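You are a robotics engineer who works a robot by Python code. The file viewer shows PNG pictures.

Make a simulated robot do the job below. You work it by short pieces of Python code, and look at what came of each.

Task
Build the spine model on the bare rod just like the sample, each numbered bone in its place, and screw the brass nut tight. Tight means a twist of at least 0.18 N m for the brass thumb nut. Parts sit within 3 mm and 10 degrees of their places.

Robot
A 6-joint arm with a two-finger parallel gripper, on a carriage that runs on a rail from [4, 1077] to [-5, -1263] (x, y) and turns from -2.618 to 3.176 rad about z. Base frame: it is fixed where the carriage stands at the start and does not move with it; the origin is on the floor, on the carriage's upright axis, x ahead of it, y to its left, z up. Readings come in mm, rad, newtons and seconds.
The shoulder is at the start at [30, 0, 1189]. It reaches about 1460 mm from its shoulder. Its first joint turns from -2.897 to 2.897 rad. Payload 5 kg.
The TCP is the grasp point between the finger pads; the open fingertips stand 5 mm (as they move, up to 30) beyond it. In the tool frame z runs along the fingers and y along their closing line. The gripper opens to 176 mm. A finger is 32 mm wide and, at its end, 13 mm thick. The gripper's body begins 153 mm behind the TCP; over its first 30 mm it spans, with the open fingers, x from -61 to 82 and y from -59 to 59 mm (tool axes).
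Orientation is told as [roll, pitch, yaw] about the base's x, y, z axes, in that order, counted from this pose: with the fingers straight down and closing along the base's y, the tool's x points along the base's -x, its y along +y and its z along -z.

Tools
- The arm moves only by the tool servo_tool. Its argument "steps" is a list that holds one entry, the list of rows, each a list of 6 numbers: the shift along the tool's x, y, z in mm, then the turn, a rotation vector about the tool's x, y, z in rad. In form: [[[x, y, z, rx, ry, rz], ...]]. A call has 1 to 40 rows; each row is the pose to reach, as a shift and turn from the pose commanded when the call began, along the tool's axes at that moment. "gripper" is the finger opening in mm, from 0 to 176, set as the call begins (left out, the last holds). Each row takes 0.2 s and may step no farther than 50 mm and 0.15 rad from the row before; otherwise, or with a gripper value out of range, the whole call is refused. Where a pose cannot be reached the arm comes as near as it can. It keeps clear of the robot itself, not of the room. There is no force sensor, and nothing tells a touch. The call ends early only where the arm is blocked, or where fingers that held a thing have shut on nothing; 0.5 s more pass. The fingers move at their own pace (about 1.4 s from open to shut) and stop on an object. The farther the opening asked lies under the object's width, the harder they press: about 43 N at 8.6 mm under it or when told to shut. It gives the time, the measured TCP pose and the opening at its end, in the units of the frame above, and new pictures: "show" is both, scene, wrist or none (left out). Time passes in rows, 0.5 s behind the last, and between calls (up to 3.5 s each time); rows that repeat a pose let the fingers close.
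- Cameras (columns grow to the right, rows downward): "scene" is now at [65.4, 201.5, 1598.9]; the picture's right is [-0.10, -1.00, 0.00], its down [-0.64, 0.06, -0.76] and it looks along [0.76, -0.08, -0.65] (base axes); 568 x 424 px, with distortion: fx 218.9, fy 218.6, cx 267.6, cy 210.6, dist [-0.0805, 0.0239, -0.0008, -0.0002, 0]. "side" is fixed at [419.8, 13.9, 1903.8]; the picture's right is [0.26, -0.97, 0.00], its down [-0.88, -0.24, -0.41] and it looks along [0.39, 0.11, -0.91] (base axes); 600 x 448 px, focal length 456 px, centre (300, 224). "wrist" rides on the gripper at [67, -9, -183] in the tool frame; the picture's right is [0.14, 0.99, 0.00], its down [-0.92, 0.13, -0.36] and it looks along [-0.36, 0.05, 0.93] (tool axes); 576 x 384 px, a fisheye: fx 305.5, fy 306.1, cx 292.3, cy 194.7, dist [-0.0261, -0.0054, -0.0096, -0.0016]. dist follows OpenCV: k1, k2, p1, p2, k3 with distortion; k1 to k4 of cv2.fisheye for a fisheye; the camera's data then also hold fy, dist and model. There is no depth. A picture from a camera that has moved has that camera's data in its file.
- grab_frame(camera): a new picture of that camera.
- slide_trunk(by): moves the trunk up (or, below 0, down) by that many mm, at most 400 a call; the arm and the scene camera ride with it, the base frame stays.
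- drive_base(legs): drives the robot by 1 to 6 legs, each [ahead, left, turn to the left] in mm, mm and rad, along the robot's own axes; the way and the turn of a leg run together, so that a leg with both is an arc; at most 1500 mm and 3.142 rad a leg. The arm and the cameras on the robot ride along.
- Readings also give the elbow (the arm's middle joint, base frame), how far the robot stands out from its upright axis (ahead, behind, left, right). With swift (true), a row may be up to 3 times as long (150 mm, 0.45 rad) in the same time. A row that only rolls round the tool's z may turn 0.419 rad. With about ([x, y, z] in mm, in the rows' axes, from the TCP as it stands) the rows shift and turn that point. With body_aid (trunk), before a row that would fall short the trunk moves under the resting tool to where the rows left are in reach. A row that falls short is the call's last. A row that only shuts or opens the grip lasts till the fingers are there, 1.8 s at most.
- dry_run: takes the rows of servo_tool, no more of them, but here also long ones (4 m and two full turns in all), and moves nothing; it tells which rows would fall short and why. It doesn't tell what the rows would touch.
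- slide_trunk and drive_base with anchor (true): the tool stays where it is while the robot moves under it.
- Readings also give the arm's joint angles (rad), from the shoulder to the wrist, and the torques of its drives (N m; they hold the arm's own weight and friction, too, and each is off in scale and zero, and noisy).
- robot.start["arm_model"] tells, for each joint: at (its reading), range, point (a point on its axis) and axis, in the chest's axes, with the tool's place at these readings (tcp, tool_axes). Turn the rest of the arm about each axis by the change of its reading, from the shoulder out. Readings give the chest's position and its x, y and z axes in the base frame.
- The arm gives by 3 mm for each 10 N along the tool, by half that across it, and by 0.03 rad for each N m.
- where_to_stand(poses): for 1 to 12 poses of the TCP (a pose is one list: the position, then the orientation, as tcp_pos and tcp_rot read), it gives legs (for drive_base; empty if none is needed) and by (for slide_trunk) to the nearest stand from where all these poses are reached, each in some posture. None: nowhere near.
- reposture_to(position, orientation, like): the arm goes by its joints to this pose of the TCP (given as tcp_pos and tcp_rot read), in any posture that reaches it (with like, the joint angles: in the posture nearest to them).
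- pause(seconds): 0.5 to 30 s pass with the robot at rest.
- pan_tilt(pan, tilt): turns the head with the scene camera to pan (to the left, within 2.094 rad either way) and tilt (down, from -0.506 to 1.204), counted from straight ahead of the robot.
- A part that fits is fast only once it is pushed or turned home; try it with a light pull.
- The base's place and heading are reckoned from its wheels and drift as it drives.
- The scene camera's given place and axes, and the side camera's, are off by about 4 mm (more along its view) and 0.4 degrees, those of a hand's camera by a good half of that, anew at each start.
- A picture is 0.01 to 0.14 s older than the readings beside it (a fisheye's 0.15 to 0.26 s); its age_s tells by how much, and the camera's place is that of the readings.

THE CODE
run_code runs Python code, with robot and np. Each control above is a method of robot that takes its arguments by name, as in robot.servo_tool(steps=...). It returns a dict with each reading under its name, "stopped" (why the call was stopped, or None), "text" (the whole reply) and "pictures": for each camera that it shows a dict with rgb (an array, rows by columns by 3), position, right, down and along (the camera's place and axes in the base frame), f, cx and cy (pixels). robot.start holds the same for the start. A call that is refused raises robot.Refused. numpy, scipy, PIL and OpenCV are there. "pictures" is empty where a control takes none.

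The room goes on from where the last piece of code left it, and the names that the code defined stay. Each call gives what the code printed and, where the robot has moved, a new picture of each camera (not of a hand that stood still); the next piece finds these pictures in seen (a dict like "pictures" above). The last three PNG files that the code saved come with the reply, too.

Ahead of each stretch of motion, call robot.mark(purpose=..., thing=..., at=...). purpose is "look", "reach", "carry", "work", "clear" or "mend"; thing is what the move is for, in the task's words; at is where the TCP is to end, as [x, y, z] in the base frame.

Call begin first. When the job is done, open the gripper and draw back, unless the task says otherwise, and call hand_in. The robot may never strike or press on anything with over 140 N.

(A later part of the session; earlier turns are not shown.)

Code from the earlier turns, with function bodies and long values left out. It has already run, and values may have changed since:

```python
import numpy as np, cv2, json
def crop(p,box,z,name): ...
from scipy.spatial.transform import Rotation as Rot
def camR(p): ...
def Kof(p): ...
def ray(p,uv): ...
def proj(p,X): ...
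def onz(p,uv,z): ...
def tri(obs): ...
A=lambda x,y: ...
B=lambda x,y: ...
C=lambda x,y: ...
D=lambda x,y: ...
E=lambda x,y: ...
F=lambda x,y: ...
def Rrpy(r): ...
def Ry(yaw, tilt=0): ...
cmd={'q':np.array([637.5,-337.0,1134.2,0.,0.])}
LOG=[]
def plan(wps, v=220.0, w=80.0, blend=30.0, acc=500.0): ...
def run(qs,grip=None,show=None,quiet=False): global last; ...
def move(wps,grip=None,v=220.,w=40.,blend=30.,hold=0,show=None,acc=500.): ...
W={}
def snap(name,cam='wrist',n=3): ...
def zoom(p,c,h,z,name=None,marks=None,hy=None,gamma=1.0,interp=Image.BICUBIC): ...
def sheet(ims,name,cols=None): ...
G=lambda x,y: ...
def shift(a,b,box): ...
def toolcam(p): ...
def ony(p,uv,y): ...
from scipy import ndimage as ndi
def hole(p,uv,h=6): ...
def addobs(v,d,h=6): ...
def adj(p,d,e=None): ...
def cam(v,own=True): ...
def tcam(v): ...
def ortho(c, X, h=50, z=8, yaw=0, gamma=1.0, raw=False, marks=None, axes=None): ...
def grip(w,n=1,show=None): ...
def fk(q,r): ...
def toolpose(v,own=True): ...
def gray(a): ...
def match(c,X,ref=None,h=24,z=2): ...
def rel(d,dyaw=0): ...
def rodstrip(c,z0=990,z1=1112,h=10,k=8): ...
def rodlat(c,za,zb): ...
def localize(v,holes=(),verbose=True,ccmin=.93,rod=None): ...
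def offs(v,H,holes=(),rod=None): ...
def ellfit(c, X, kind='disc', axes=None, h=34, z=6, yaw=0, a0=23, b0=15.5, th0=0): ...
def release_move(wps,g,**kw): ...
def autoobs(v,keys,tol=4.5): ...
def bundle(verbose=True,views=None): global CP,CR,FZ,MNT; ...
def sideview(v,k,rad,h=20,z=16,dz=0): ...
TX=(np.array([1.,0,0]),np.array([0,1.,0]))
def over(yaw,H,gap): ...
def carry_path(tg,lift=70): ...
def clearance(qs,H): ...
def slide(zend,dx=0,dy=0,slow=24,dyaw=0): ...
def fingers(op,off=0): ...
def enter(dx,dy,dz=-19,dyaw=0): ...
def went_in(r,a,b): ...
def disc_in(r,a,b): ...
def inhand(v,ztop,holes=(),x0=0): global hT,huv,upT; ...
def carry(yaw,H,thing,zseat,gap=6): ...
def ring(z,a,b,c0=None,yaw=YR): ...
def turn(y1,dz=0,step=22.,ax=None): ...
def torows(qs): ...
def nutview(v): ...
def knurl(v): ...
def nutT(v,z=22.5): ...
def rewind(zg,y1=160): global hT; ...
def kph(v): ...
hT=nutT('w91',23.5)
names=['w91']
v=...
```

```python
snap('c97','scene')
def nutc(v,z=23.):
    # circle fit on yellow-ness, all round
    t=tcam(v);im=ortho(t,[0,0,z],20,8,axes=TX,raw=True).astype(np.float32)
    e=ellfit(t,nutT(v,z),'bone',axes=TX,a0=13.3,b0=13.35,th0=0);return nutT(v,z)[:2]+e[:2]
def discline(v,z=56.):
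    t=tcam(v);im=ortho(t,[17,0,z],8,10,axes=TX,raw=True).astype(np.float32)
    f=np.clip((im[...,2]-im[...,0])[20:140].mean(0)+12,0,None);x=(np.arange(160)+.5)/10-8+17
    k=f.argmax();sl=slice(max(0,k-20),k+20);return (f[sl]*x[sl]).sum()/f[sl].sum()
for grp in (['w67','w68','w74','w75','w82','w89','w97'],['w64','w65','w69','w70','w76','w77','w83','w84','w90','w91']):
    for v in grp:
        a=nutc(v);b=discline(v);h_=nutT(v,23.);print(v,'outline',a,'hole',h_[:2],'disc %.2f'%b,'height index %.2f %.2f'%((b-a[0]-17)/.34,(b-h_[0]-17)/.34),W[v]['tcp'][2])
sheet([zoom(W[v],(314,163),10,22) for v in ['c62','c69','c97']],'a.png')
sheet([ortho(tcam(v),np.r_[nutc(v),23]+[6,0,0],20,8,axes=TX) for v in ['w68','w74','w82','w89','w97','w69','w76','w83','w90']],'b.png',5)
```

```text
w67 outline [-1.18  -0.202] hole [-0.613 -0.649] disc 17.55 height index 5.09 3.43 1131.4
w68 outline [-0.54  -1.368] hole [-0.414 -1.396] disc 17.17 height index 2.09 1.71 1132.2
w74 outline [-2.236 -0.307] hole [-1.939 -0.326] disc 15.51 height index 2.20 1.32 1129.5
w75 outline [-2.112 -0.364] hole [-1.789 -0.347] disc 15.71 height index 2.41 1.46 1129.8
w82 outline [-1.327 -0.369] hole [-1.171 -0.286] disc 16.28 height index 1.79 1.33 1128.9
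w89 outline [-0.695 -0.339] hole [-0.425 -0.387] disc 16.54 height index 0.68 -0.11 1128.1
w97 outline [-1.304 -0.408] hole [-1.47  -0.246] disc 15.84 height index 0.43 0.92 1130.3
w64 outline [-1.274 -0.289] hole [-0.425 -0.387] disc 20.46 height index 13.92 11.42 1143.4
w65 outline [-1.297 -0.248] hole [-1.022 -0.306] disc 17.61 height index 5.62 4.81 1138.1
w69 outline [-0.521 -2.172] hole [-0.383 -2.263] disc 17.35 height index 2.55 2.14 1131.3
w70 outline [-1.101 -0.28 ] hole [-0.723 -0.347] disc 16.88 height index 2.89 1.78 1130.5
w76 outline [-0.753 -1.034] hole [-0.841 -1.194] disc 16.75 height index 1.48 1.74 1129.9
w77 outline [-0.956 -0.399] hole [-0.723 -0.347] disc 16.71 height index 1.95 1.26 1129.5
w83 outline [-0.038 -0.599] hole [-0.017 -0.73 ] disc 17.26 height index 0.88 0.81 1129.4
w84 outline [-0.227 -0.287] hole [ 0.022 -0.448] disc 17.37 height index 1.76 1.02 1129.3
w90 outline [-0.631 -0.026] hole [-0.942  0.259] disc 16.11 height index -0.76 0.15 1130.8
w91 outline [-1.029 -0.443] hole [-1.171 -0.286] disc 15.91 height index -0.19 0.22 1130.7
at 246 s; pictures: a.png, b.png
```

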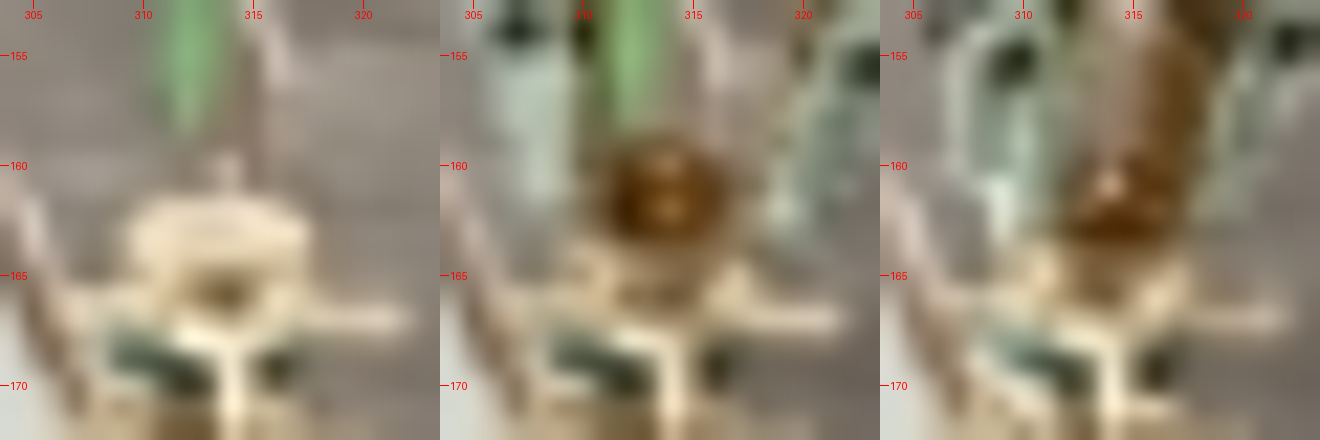

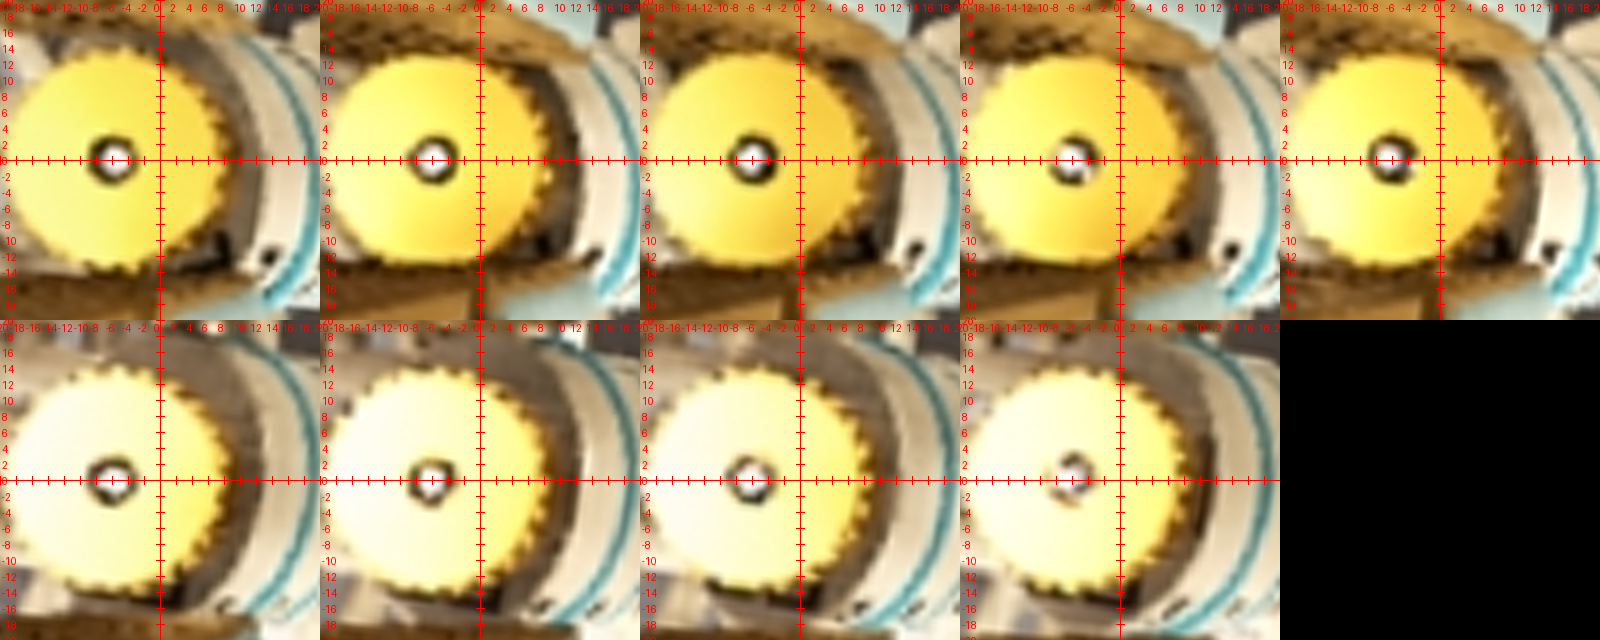

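```python
AX=np.array([989.1,-115.2,0])
r=rewind(1129.0);snap('w98')
r=grip(21.5);snap('w99');hT=nutT('w99',22.8);print(hT,kph('w98'),kph('w99'));names=['w99']
for i,y in enumerate([120,80,40,0,-45,-90,-135,-175]):
    r=run(turn(y,-.08,step=15));v='w%d'%(100+i);snap(v);names.append(v)
    if r['joint torques'][6]>.27: break
print(kph(v));offs(v,10,[])
sheet([nutview(v) for v in names[-6:]],'b.png',3)
```

```text
t 246.3 cmd [ 990.562 -114.952 1129.08  -175.       0.   ] err [-1.162  0.052  1.22 ] [ 0.001 -0.001 -0.002] w 38.2 tq [1.18, -81.0, -0.11, -20.03, 0.19, 0.01, 0.12]
t 250.8 cmd [ 988.997 -115.482 1129.     160.       0.   ] err [-0.997 -0.618 -0.3  ] [-0.003 -0.002  0.005] w 38.2 tq [1.42, -81.41, 0.71, -20.95, 0.1, 0.45, 0.29]
t 251.6 cmd [ 988.997 -115.482 1129.     160.       0.   ] err [-1.097 -0.218  0.   ] [-0.003 -0.003  0.005] w 25.8 tq [2.45, -81.09, 0.64, -18.92, -0.18, 0.01, 0.04]
[-0.356 -0.394 22.8  ] (array([ 0.321, -0.625]), np.float32(12.9), np.float32(6.0)) (array([-0.254, -0.403]), np.float32(5.0), np.float32(-22.0))
t 252.9 cmd [ 988.937 -115.705 1128.92   120.       0.   ] err [-0.937 -0.095 -0.02 ] [-0.003 -0.002  0.006] w 25.8 tq [0.74, -83.98, 0.61, -21.06, -0.07, -0.24, 0.11]
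t 254.0 cmd [ 988.65  -115.482 1128.84    80.       0.   ] err [-0.85  -0.318 -0.04 ] [-0.003  0.001 -0.005] w 25.8 tq [-1.01, -84.84, 0.94, -19.75, 0.77, 1.06, 0.2]
t 255.2 cmd [ 988.574 -115.127 1128.76    40.       0.   ] err [-0.974 -0.273 -0.96 ] [-0.002 -0.002 -0.001] w 25.8 tq [1.76, -85.75, -0.03, -18.3, -0.37, 0.81, 0.24]
t 256.6 cmd [ 988.744 -114.806 1128.68     0.       0.   ] err [-1.144 -0.194 -0.48 ] [-0.004 -0.003 -0.003] w 26.5 tq [0.81, -79.07, 0.92, -18.72, -0.09, 0.22, 0.06]
t 257.6 cmd [ 989.126 -114.67  1128.6    -45.       0.   ] err [-0.326 -0.43   0.5  ] [0.001 0.006 0.004] w 26.9 tq [-0.55, -82.35, 0.74, -19.64, 0.84, -0.46, -0.02]
t 258.6 cmd [ 989.494 -114.844 1128.52   -90.       0.   ] err [1.106 1.244 0.98 ] [-0.002  0.005  0.003] w 26.9 tq [1.55, -80.94, 0.4, -21.41, 0.06, -0.56, 0.13]
t 259.5 cmd [ 989.63  -115.226 1128.44  -135.       0.   ] err [-0.03   0.826 -0.54 ] [ 0.004  0.004 -0.001] w 26.9 tq [2.9, -81.38, 0.36, -20.3, -0.43, -1.72, 0.28]
(array([-3.346, -4.022]), np.float32(3.5), np.float32(122.0))
loc [('labA', 0.99)] [-0.094 -0.992 -0.505 -1.325  2.823  0.09 ] px [-0.   0.1]
top [-1.175  2.573 -1.592] bot [ -1.223   2.591 -11.592] tcp-cmd [-0.01   1.777 -0.235]
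at 260 s; pictures: scene, wrist, side, b.png
```

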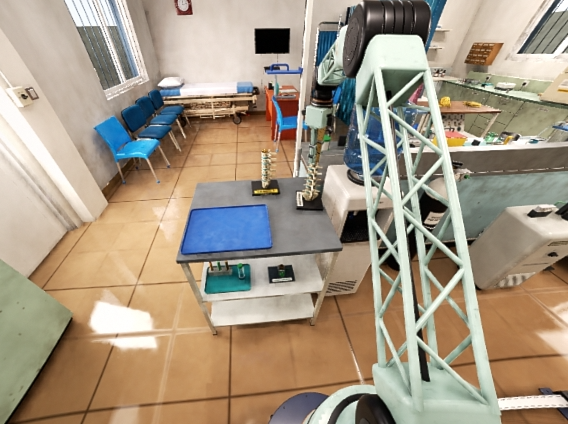

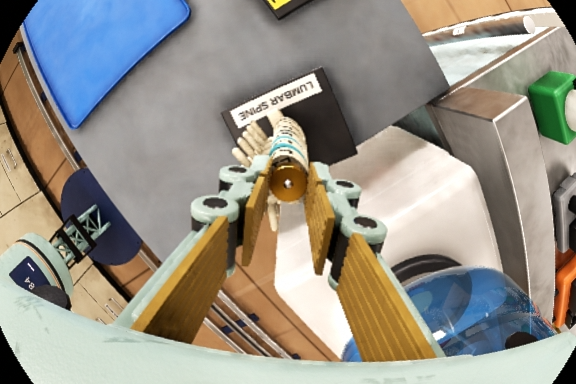

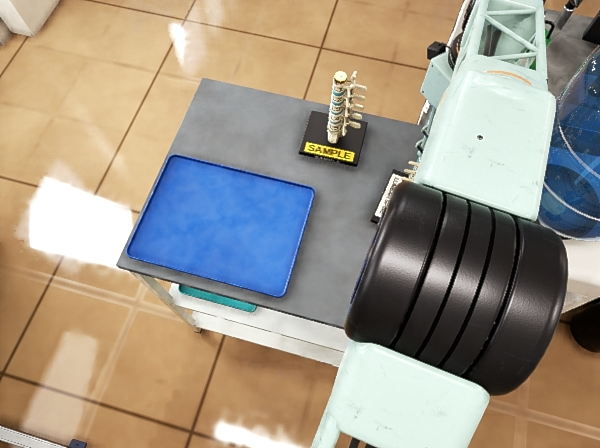

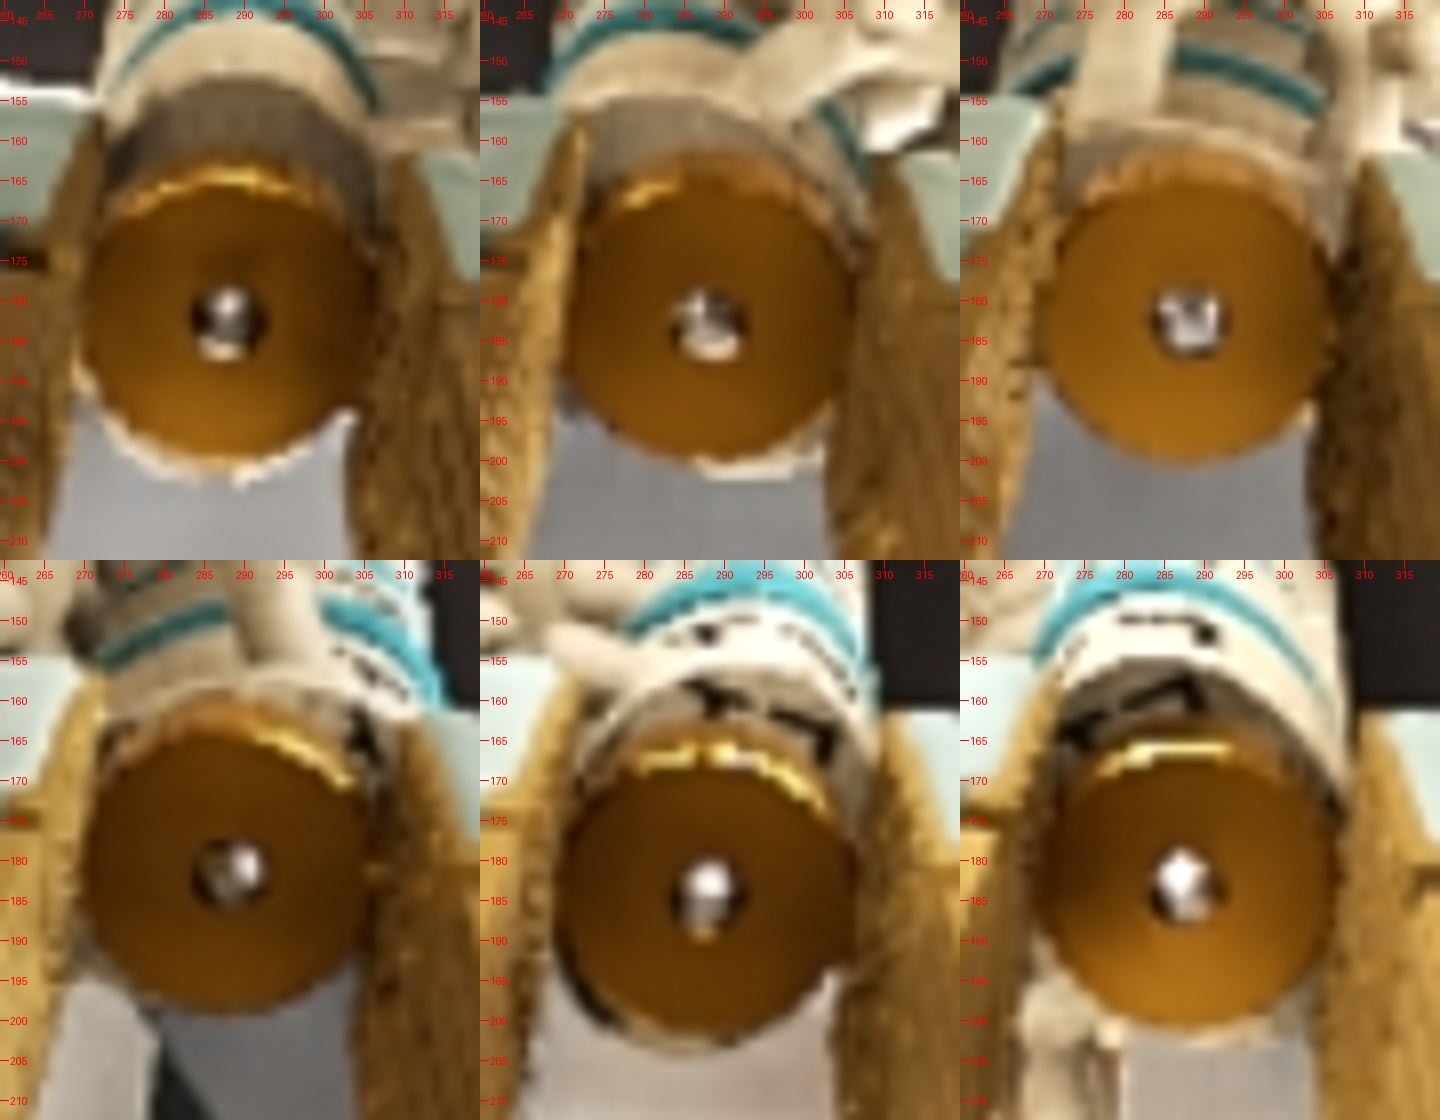

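```python
snap('s106','side');snap('c106','scene')
sheet([zoom(W[v],(392,200),30,8) for v in ['s62','s106']]+[zoom(W[v],(310,185),30,8) for v in ['c62','c106']],'a.png',2)
print('stand',shift(W['s62'],W['s106'],(366,205,379,224)),shift(W['c62'],W['c106'],(292,186,324,214)))
q0=cmd['q'].copy()
r=run(np.array([q0-[0,0,0,a,0] for a in (1.5,3,4.5,6)]));snap('w107')
sheet([nutview(v) for v in ['w106','w107']],'b.png')
```

```text
stand (array([-0.188, -0.001], dtype=float32), 0.9864931079478914) (array([0.095, 0.057], dtype=float32), 0.9914800468691971)
t 260.6 cmd [ 989.63  -115.226 1128.44  -141.       0.   ] err [-0.03   0.926 -0.84 ] [-0.003  0.002  0.002] w 26.9 tq [2.73, -78.3, 0.15, -21.58, 0.09, -0.69, 0.08]
at 261 s; pictures: scene, wrist, side, a.png, b.png
```

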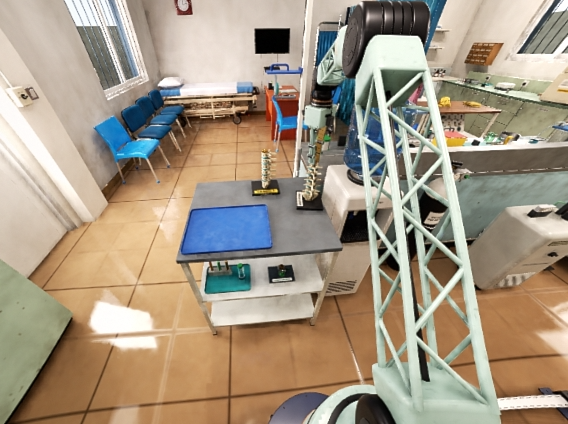

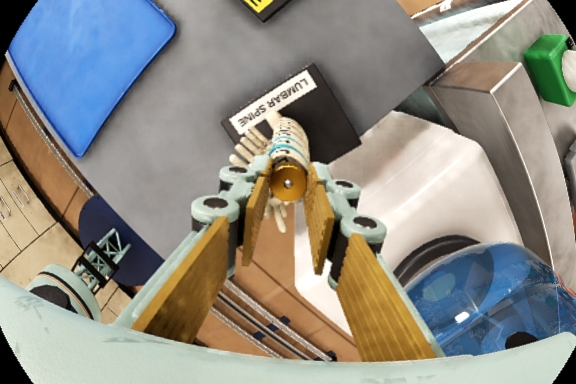

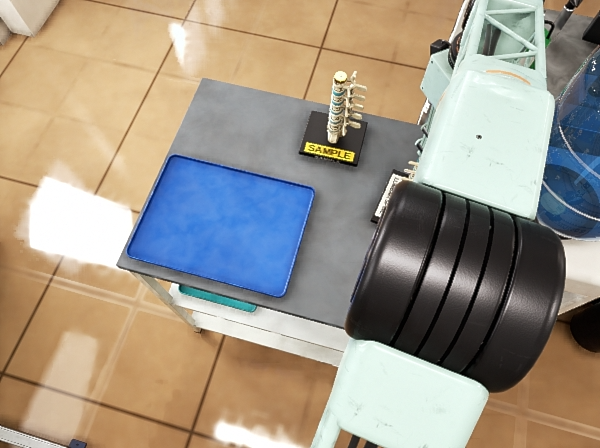

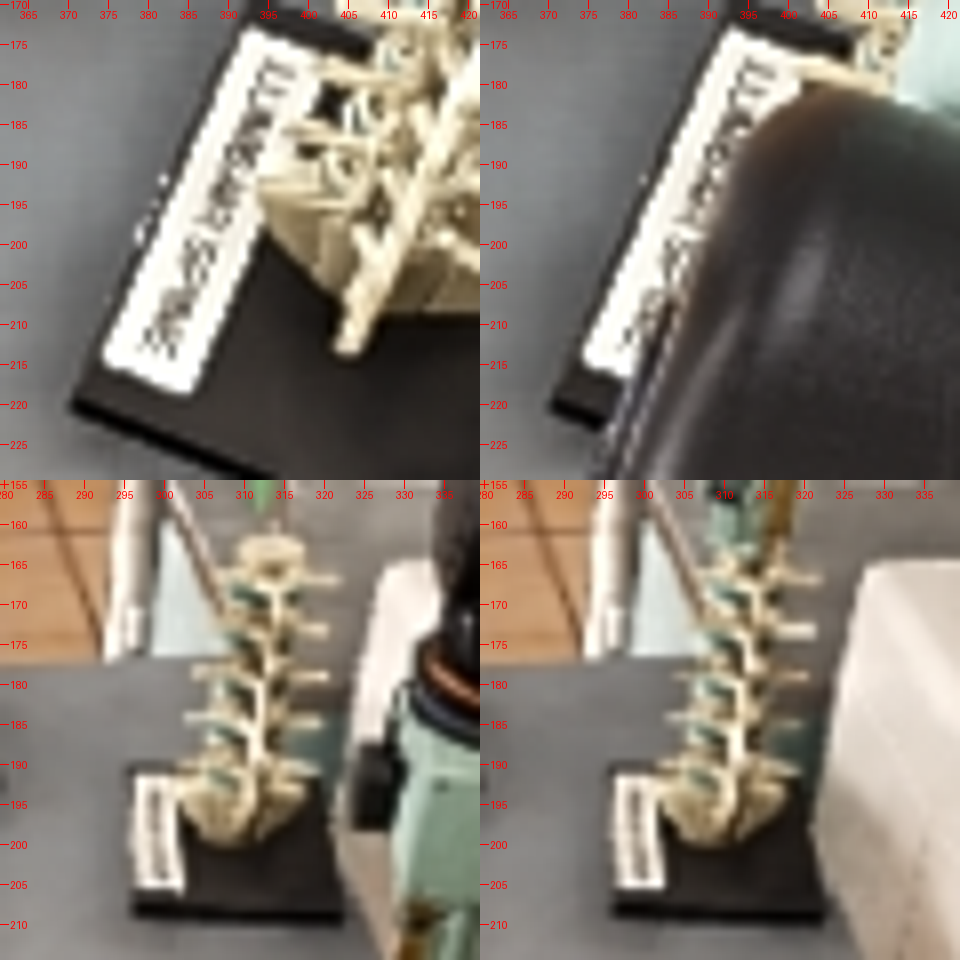

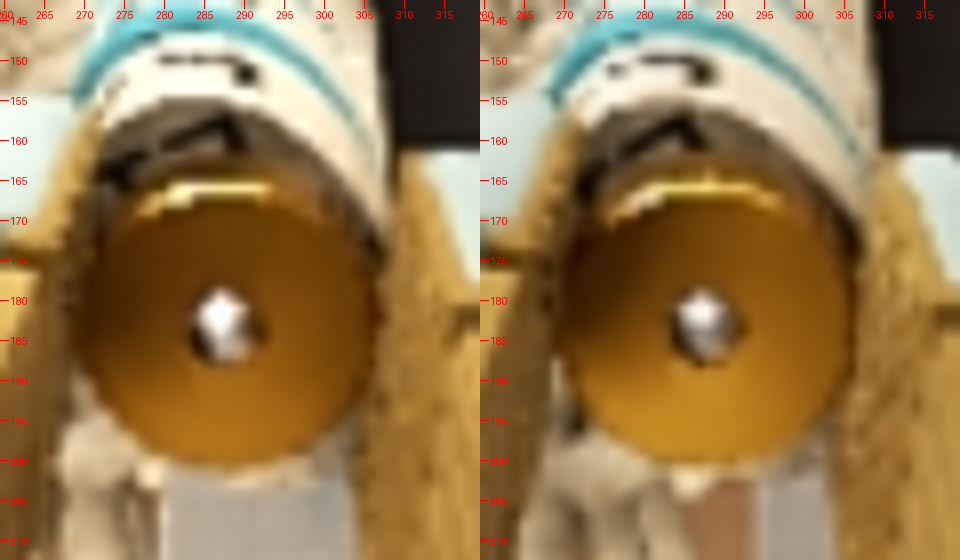

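```python
r=grip(13);snap('w108')
q0=cmd['q'].copy()
r=run(np.array([q0-[0,0,0,a,0] for a in (8,15,19)]));snap('w109')
snap('s109','side');snap('c109','scene')
print('stand',shift(W['s106'],W['s109'],(366,205,379,224)),shift(W['c106'],W['c109'],(292,186,324,214)))
def kph2(v):
    X=np.r_[nutc(v),23.];t=tcam(v);th=np.linspace(-1.05,1.05,241);g=gray(W[v]['rgb'])
    pr=np.mean([ndi.map_coordinates(g,proj(t,X+rr*np.c_[np.cos(th),np.sin(th),0*th])[:,::-1].T,order=3) for rr in (13.3,13.7,14.1)],0)
    pr=pr-ndi.gaussian_filter1d(pr,12);F_=(pr*np.exp(-24j*th)).mean()*2;return X[:2],abs(F_).round(1),np.degrees(np.angle(F_)).round()
print(kph2('w109'),kph('w109'))
sheet([nutview(v) for v in ['w107','w108','w109']],'b.png')
```

```text
t 261.1 cmd [ 989.63  -115.226 1128.44  -141.       0.   ] err [-0.03   0.926 -0.84 ] [-0.     0.002 -0.002] w 26.9 tq [3.24, -80.41, 0.17, -20.21, -0.62, -1.58, 0.3]
t 262.0 cmd [ 989.63  -115.226 1128.44  -160.       0.   ] err [ 2.37   0.326 -1.24 ] [0.004 0.003 0.006] w 25.3 tq [3.99, -83.14, 0.79, -19.82, -0.97, -0.34, 0.24]
stand (array([0.031, 0.007], dtype=float32), 0.9941313536941199) (array([-0.02 , -0.059], dtype=float32), 0.9964142854189939)
(array([-1.282, -0.363]), np.float64(9.1), np.float64(112.0)) (array([-1.446, -0.242]), np.float32(2.9), np.float32(97.0))
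at 262 s; pictures: scene, wrist, side, b.png
```

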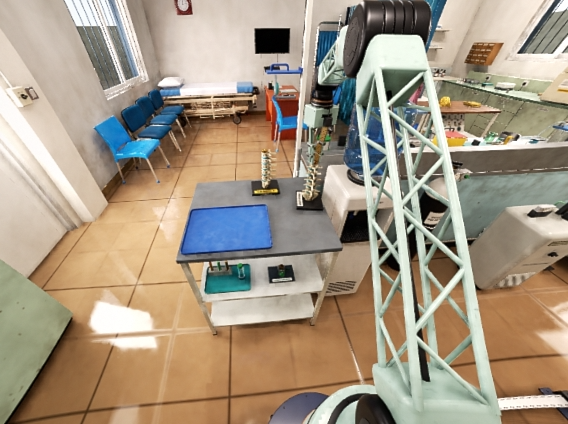

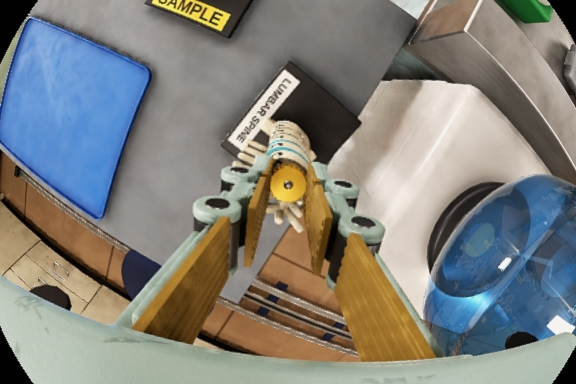

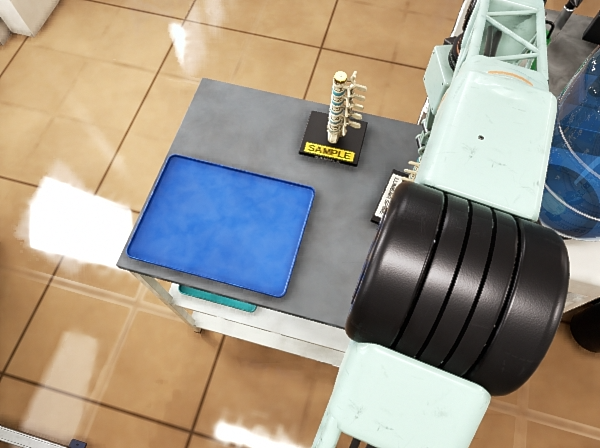

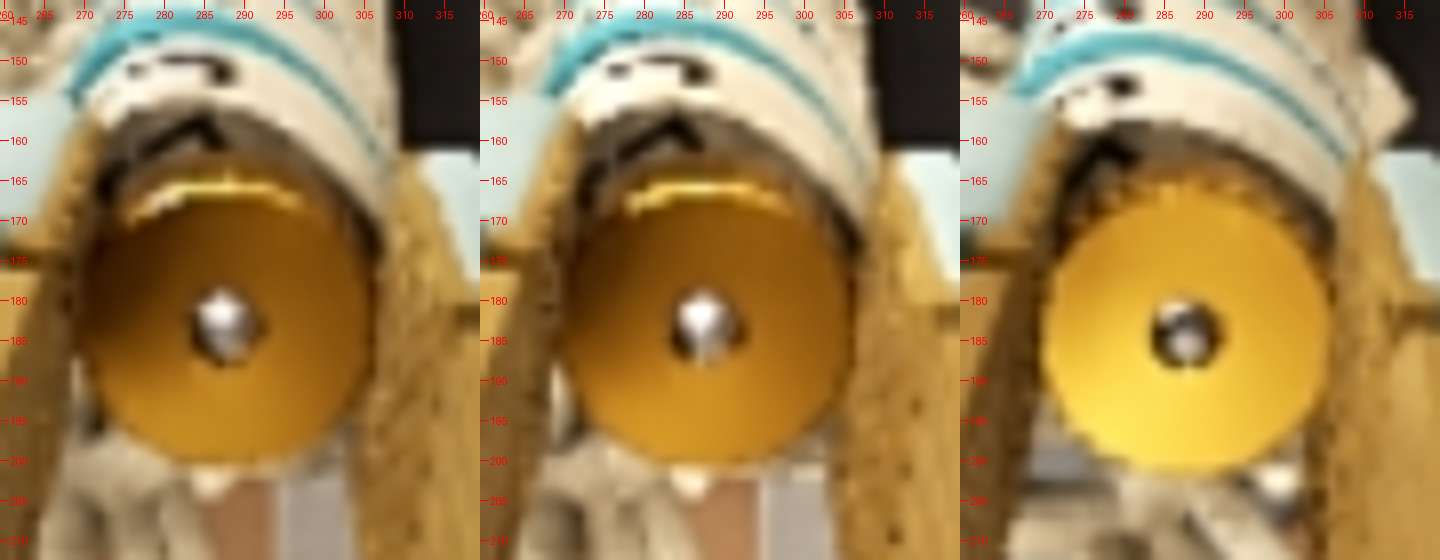

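```python
q0=cmd['q'].copy()
r=run(np.array([q0-[0,0,0,a,0] for a in (3,6)]));snap('w110')
snap('s110','side');snap('c110','scene')
print('stand',shift(W['s106'],W['s110'],(366,205,379,224)),shift(W['c106'],W['c110'],(292,186,324,214)))
print(kph2('w109'),kph2('w110'))
sheet([nutview(v) for v in ['w109','w110']],'b.png')
```

```text
t 262.7 cmd [ 989.63  -115.226 1128.44  -166.       0.   ] err [ 2.37   0.326 -1.24 ] [0.003 0.006 0.007] w 25.3 tq [4.55, -82.05, -0.02, -19.84, -0.92, -1.21, 0.39]
stand (array([ 0.027, -0.004], dtype=float32), 0.9965237176943953) (array([ 0.002, -0.028], dtype=float32), 0.9978286844461298)
(array([-1.282, -0.363]), np.float64(9.1), np.float64(112.0)) (array([-0.986, -0.344]), np.float64(19.8), np.float64(-175.0))
at 263 s; pictures: scene, wrist, side, b.png
```

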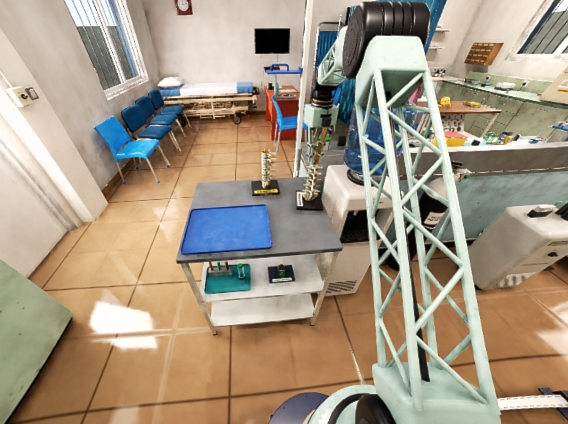

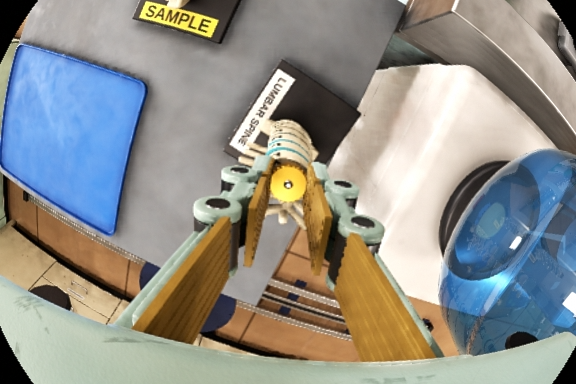

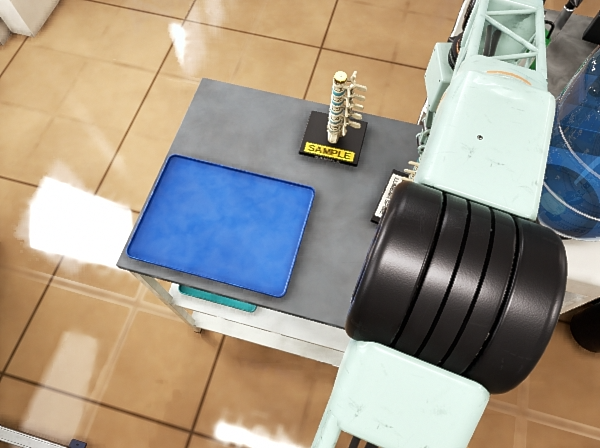

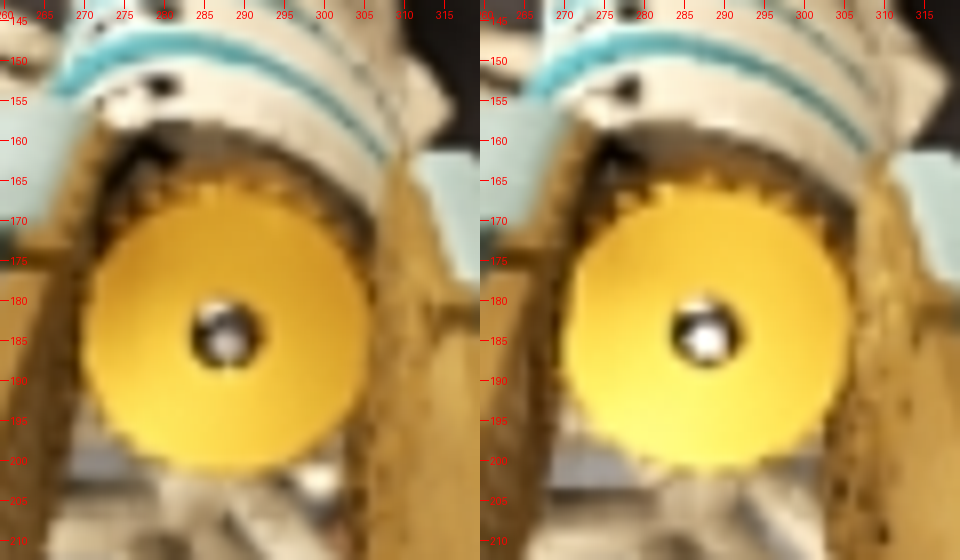

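```python
q0=cmd['q'].copy()
r=run(np.array([q0-[0,0,0,a,0] for a in (4,8)]));snap('w111')
snap('s111','side');snap('c111','scene')
print('stand',shift(W['s106'],W['s111'],(366,205,379,224)),shift(W['c106'],W['c111'],(292,186,324,214)))
print(kph2('w110'),kph2('w111'))
sheet([nutview(v) for v in ['w110','w111']],'b.png')
```

```text
t 263.5 cmd [ 989.63  -115.226 1128.44  -174.       0.   ] err [ 2.07   0.126 -1.14 ] [ 0.004 -0.005  0.012] w 25.3 tq [3.84, -81.73, -0.32, -22.74, -0.62, 0.26, 0.4]
stand (array([0.032, 0.02 ], dtype=float32), 0.9937773086154855) (array([ 0.006, -0.046], dtype=float32), 0.9978084003068062)
(array([-0.986, -0.344]), np.float64(19.8), np.float64(-175.0)) (array([-1.074, -0.42 ]), np.float64(23.8), np.float64(-162.0))
at 263 s; pictures: scene, wrist, side, b.png
```

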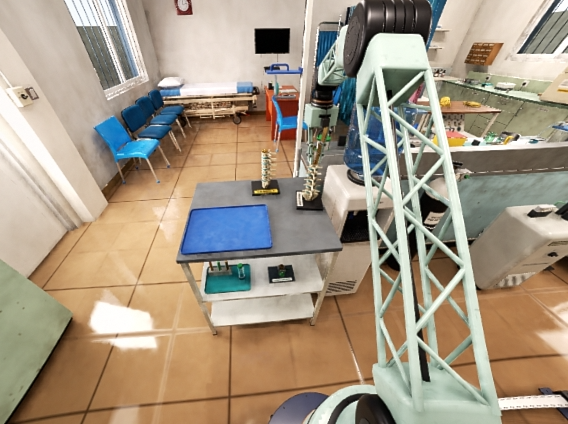

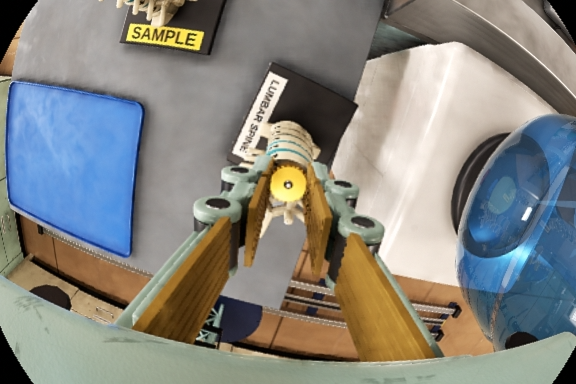

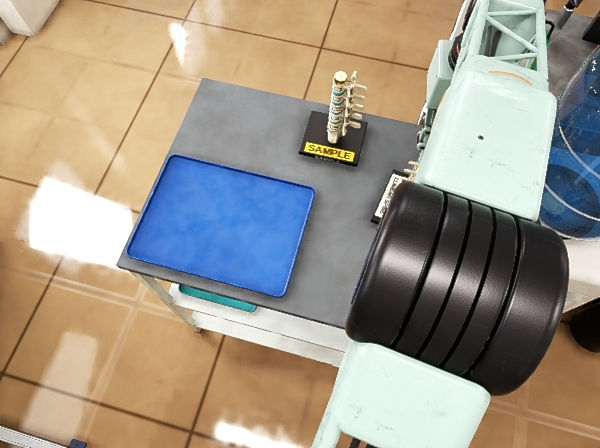

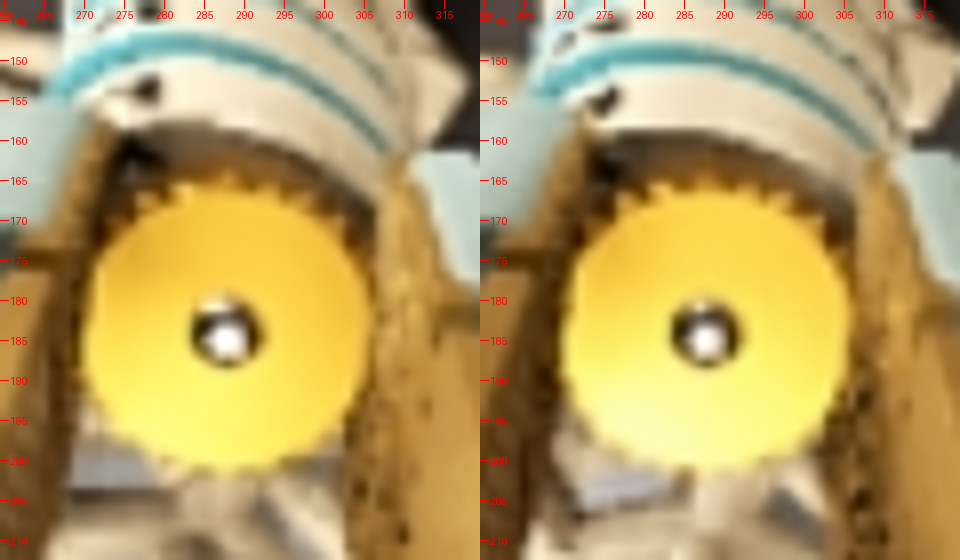

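```python
print(cmd['q'])
snap('w200'); snap('s200', cam='side'); snap('c200', cam='scene')
from PIL import Image
Image.fromarray(W['w200']['rgb']).resize((1152,768), Image.LANCZOS).save('a.png')
zoom(W['s200'],(412,190),70,6,'b.png')
zoom(W['c200'],(310,180),60,7,'c.png')
```

```text
[ 989.63  -115.226 1128.44  -174.       0.   ]
b.png origin 342 120 z 6
c.png origin 250 120 z 7
at 263 s; pictures: a.png, b.png, c.png
```

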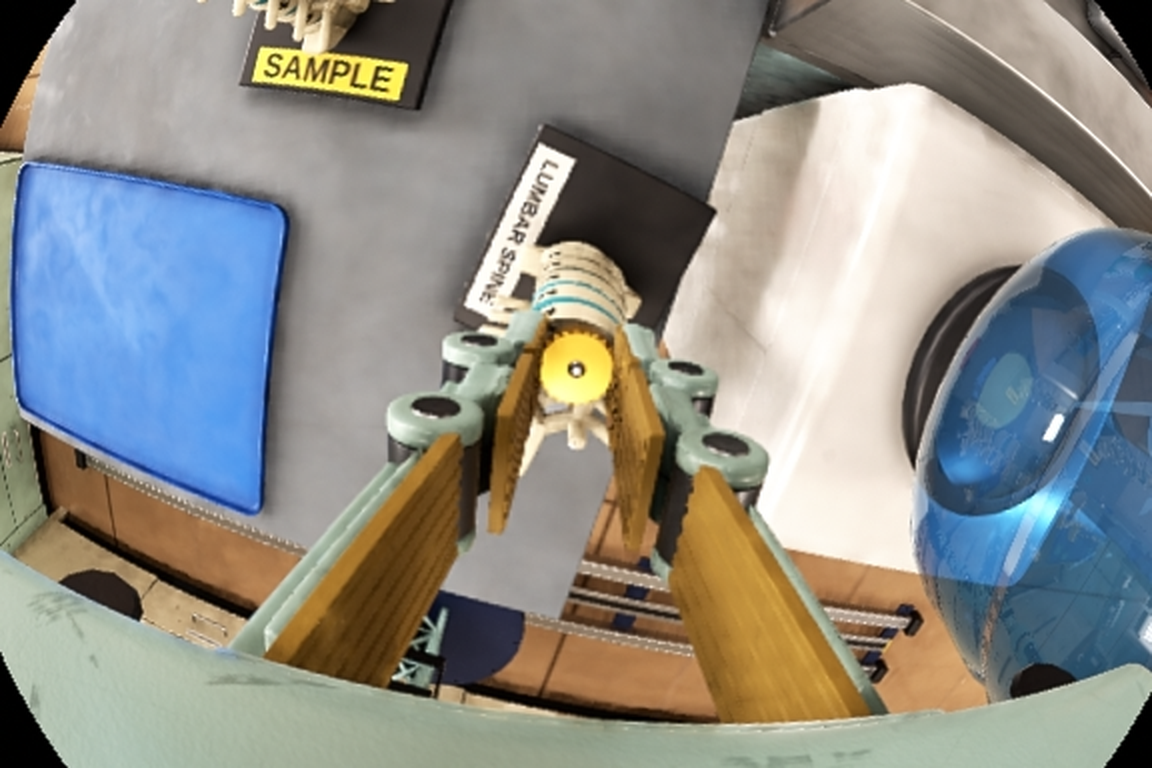

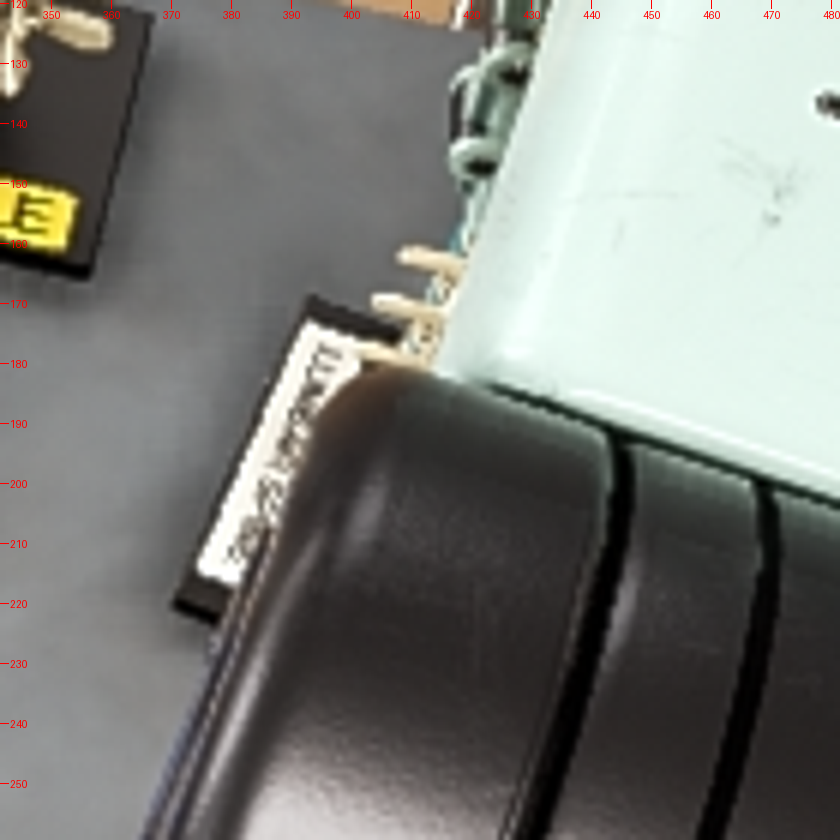

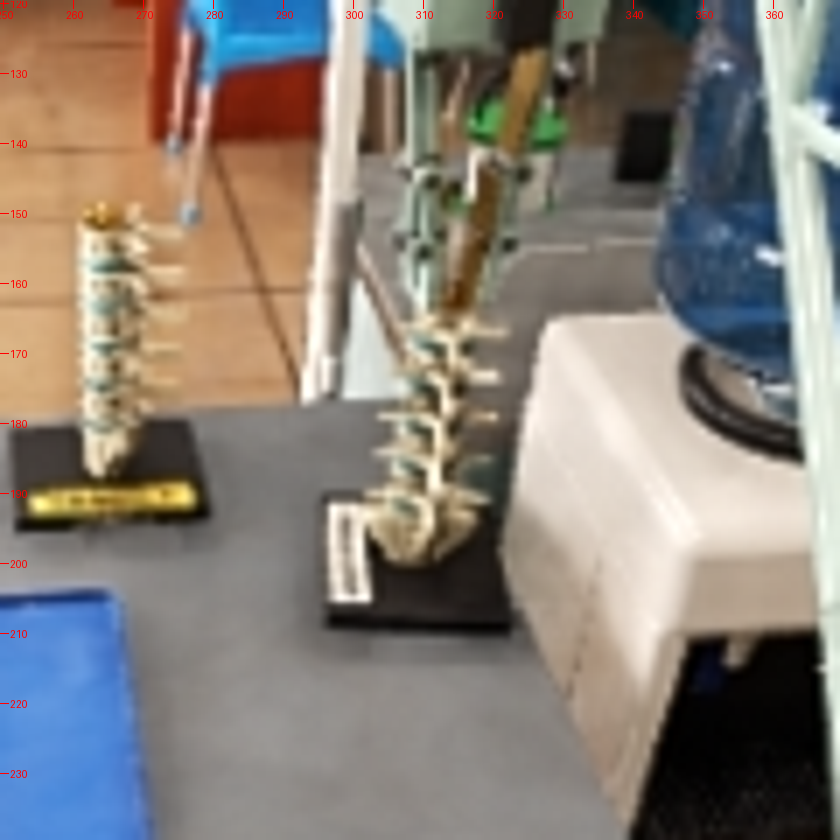

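```python
for q,r in LOG[-30:]:
    e=Rot.from_matrix(Rrpy(r['tcp_rot'])@Ry(*q[3:]).T).as_rotvec()
    print(round(r['time'],1), np.round(q,1), 'w',r['width'],'tq6',r['joint torques'][-1],'yawerr',round(e[2],4))
print('---')
for q,r in LOG[:5]:
    print(round(r['time'],1), np.round(q,1), r['tcp_pos'], r['width'], r['joint torques'])
print(list(W.keys()))
print(robot.start.keys(), robot.start['tcp_pos'], robot.start['tcp_rot'])
```

```text
226.7 [ 989.  -115.5 1130.   160.     0. ] w 26.0 tq6 0.11 yawerr 0.0045
227.9 [ 988.7 -115.3 1129.8   95.     0. ] w 25.0 tq6 0.06 yawerr -0.0041
229.0 [ 988.8 -114.9 1129.7   30.     0. ] w 25.0 tq6 0.04 yawerr -0.0016
230.2 [ 989.3 -114.8 1129.5  -35.     0. ] w 25.0 tq6 0.13 yawerr -0.0001
231.7 [ 989.5 -115.2 1129.4 -105.     0. ] w 25.0 tq6 0.17 yawerr -0.0064
232.8 [ 989.2 -115.6 1129.2 -175.     0. ] w 25.0 tq6 0.06 yawerr -0.0047
233.5 [ 989.2 -115.6 1129.2 -175.     0. ] w 38.6 tq6 0.1 yawerr -0.0057
238.0 [ 989.1 -115.1 1129.8  160.     0. ] w 38.6 tq6 0.31 yawerr -0.0005
238.8 [ 989.1 -115.1 1129.8  160.     0. ] w 26.9 tq6 0.23 yawerr -0.0005
239.9 [ 989.2 -116.2 1129.7  100.     0. ] w 26.9 tq6 0.13 yawerr -0.0013
241.1 [ 988.  -115.5 1129.6   40.     0. ] w 26.9 tq6 -0.1 yawerr -0.0021
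242.3 [ 988.  -114.1 1129.4  -20.     0. ] w 26.9 tq6 0.12 yawerr -0.0069
243.6 [ 989.1 -113.4 1129.3  -75.     0. ] w 26.9 tq6 0.1 yawerr -0.0
244.5 [ 990.2 -113.9 1129.2 -125.     0. ] w 26.9 tq6 0.07 yawerr -0.0044
245.5 [ 990.6 -115.  1129.1 -175.     0. ] w 26.9 tq6 0.1 yawerr -0.0037
246.3 [ 990.6 -115.  1129.1 -175.     0. ] w 38.2 tq6 0.12 yawerr -0.0017
250.8 [ 989.  -115.5 1129.   160.     0. ] w 38.2 tq6 0.29 yawerr 0.0055
251.6 [ 989.  -115.5 1129.   160.     0. ] w 25.8 tq6 0.04 yawerr 0.0055
252.9 [ 988.9 -115.7 1128.9  120.     0. ] w 25.8 tq6 0.11 yawerr 0.0056
254.0 [ 988.7 -115.5 1128.8   80.     0. ] w 25.8 tq6 0.2 yawerr -0.0053
255.2 [ 988.6 -115.1 1128.8   40.     0. ] w 25.8 tq6 0.24 yawerr -0.0011
256.6 [ 988.7 -114.8 1128.7    0.     0. ] w 26.5 tq6 0.06 yawerr -0.003
257.6 [ 989.1 -114.7 1128.6  -45.     0. ] w 26.9 tq6 -0.02 yawerr 0.0044
258.6 [ 989.5 -114.8 1128.5  -90.     0. ] w 26.9 tq6 0.13 yawerr 0.0028
259.5 [ 989.6 -115.2 1128.4 -135.     0. ] w 26.9 tq6 0.28 yawerr -0.0008
260.6 [ 989.6 -115.2 1128.4 -141.     0. ] w 26.9 tq6 0.08 yawerr 0.0019
261.1 [ 989.6 -115.2 1128.4 -141.     0. ] w 26.9 tq6 0.3 yawerr -0.0021
262.0 [ 989.6 -115.2 1128.4 -160.     0. ] w 25.3 tq6 0.24 yawerr 0.0055
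262.7 [ 989.6 -115.2 1128.4 -166.     0. ] w 25.3 tq6 0.39 yawerr 0.0072
263.5 [ 989.6 -115.2 1128.4 -174.     0. ] w 25.3 tq6 0.4 yawerr 0.0119
---
2.1 [ 790. -150. 1160.    0.    0.] [788.0, -150.9, 1158.7] 110.4 [1.38, -63.08, 0.03, -17.53, 0.07, 0.04, 0.16]
4.0 [ 922. -102. 1160.  -10.    0.] [921.7, -103.2, 1160.4] 110.4 [2.22, -74.94, 0.11, -19.83, 0.17, 0.45, 0.2]
8.4 [ 860.  270. 1030.  100.    0.] [861.3, 272.2, 1030.2] 110.4 [2.53, -76.59, 0.75, -17.38, 0.08, 0.06, 0.1]
11.9 [805.2 340.1 958.2 178.6 -24. ] [806.3, 340.0, 957.2] 100.6 [1.3, -84.28, 0.13, -16.23, 0.58, 1.42, 0.21]
13.0 [804.8 340.6 912.7 178.6 -24. ] [806.0, 340.3, 909.8] 100.6 [0.62, -86.25, 0.82, -16.19, 0.56, 1.56, 0.05]
['w0', 'w1', 'w2', 's2', 'c2', 'w2b', 'w3', 's3', 'c3', 'side', 'scene', 'w4', 's4', 'c4', 'w5', 'w6', 's6', 'c6', 'w7', 'w8', 'w9', 's9', 'c9', 'w10', 'c10', 'w11', 'c11', 'w12', 'w13', 'w14', 'w15', 'w16', 'w17', 'c17', 's17', 'w18', 'w19', 'w20', 'w21', 'c21', 'w22', 'c22', 's22', 'w23', 'w24', 'w25', 'w26', 'w27', 'c27', 's27', 'w28', 'w29', 'w30', 'w31', 'c31', 'w32', 'c32', 's32', 'w33', 'w34', 'w35', 'w36', 'w37', 'c37', 's37', 'w38', 'w39', 'w40', 'w41', 'c41', 'w42', 'c42', 's42', 'w43', 'w44', 'w45', 'w46', 'w47', 'c47', 's47', 'w48', 'w49', 'w50', 'w51', 'c51', 'w52', 'c52', 's52', 'w53', 'w54', 'w55', 'w56', 'w57', 'c57', 's57', 'w58', 'w59', 'w60', 'w61', 'c61', 'w62', 'c62', 's62', 'w63', 'w64', 'w65', 'w66', 'w67', 'c67', 'w68', 'w69', 'c69', 'w70', 'w71', 's71', 'w72', 'w73', 'w74', 'w75', 'w76', 'w77', 'w78', 'w79', 'w80', 'w81', 'w82', 'w83', 'w84', 'w85', 'w86', 'w87', 'w88', 'w89', 'w90', 'w91', 'w92', 'w93', 'w94', 'w95', 'w96', 'w97', 'c97', 'w98', 'w99', 'w100', 'w101', 'w102', 'w103', 'w104', 'w105', 'w106', 's106', 'c106', 'w107', 'w108', 'w109', 's109',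 'c109', 'w110', 's110', 'c110', 'w111', 's111', 'c111', 'w200', 's200', 'c200']
dict_keys(['stopped', 'text', 'time', 'tcp_pos', 'tcp_rot', 'width', 'joint angles', 'joint torques', 'elbow', 'trunk travel left (down, up)', 'robot x, y, heading', 'stands out', 'chest position', 'chest axes', 'head pan, tilt', 'pictures', 'arm_model']) [637.5, -336.8, 1134.5] [0.001, 0.0, -0.001]
at 263 s; pictures: none, as the robot has not moved
```

```python
robot.mark(purpose='work', thing='brass nut', at=[989.6,-115.2,1128.5])
grip(38)
x,y=989.6,-115.2
run(np.array([[x,y,1131.5,-166,0],[x,y,1132,-147,0],[x,y,1131,-133,0],[x,y,1128.6,-129,0]]))
snap('w201'); snap('s201',cam='side'); snap('c201',cam='scene')
grip(13)
snap('w202')
run(np.array([[x,y,1128.6,-133,0],[x,y,1128.55,-137,0],[x,y,1128.55,-141,0]]))
snap('w203'); snap('s203',cam='side'); snap('c203',cam='scene')
```

```text
t 264.3 cmd [ 989.63  -115.226 1128.44  -174.       0.   ] err [ 0.67  -0.974  0.46 ] [0.003 0.002 0.002] w 38.6 tq [0.74, -83.05, 0.82, -19.5, 0.06, -0.14, 0.19]
t 265.4 cmd [ 989.6 -115.2 1128.6 -129.     0. ] err [ 0.6 -0.9  0.6] [0.003 0.    0.001] w 38.6 tq [2.15, -81.21, 0.72, -19.66, 0.11, -0.05, 0.16]
t 266.1 cmd [ 989.6 -115.2 1128.6 -129.     0. ] err [-1.1 -0.9  0.3] [-0.001  0.002  0.004] w 25.0 tq [0.87, -82.3, -0.64, -19.0, -0.16, -0.34, 0.31]
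t 267.2 cmd [ 989.6  -115.2  1128.55 -141.      0.  ] err [-1.2  -0.9   0.25] [-0.     0.002  0.015] w 25.0 tq [1.99, -81.87, 0.16, -19.33, 0.3, 0.02, 0.57]
at 267 s; pictures: scene, wrist, side
```

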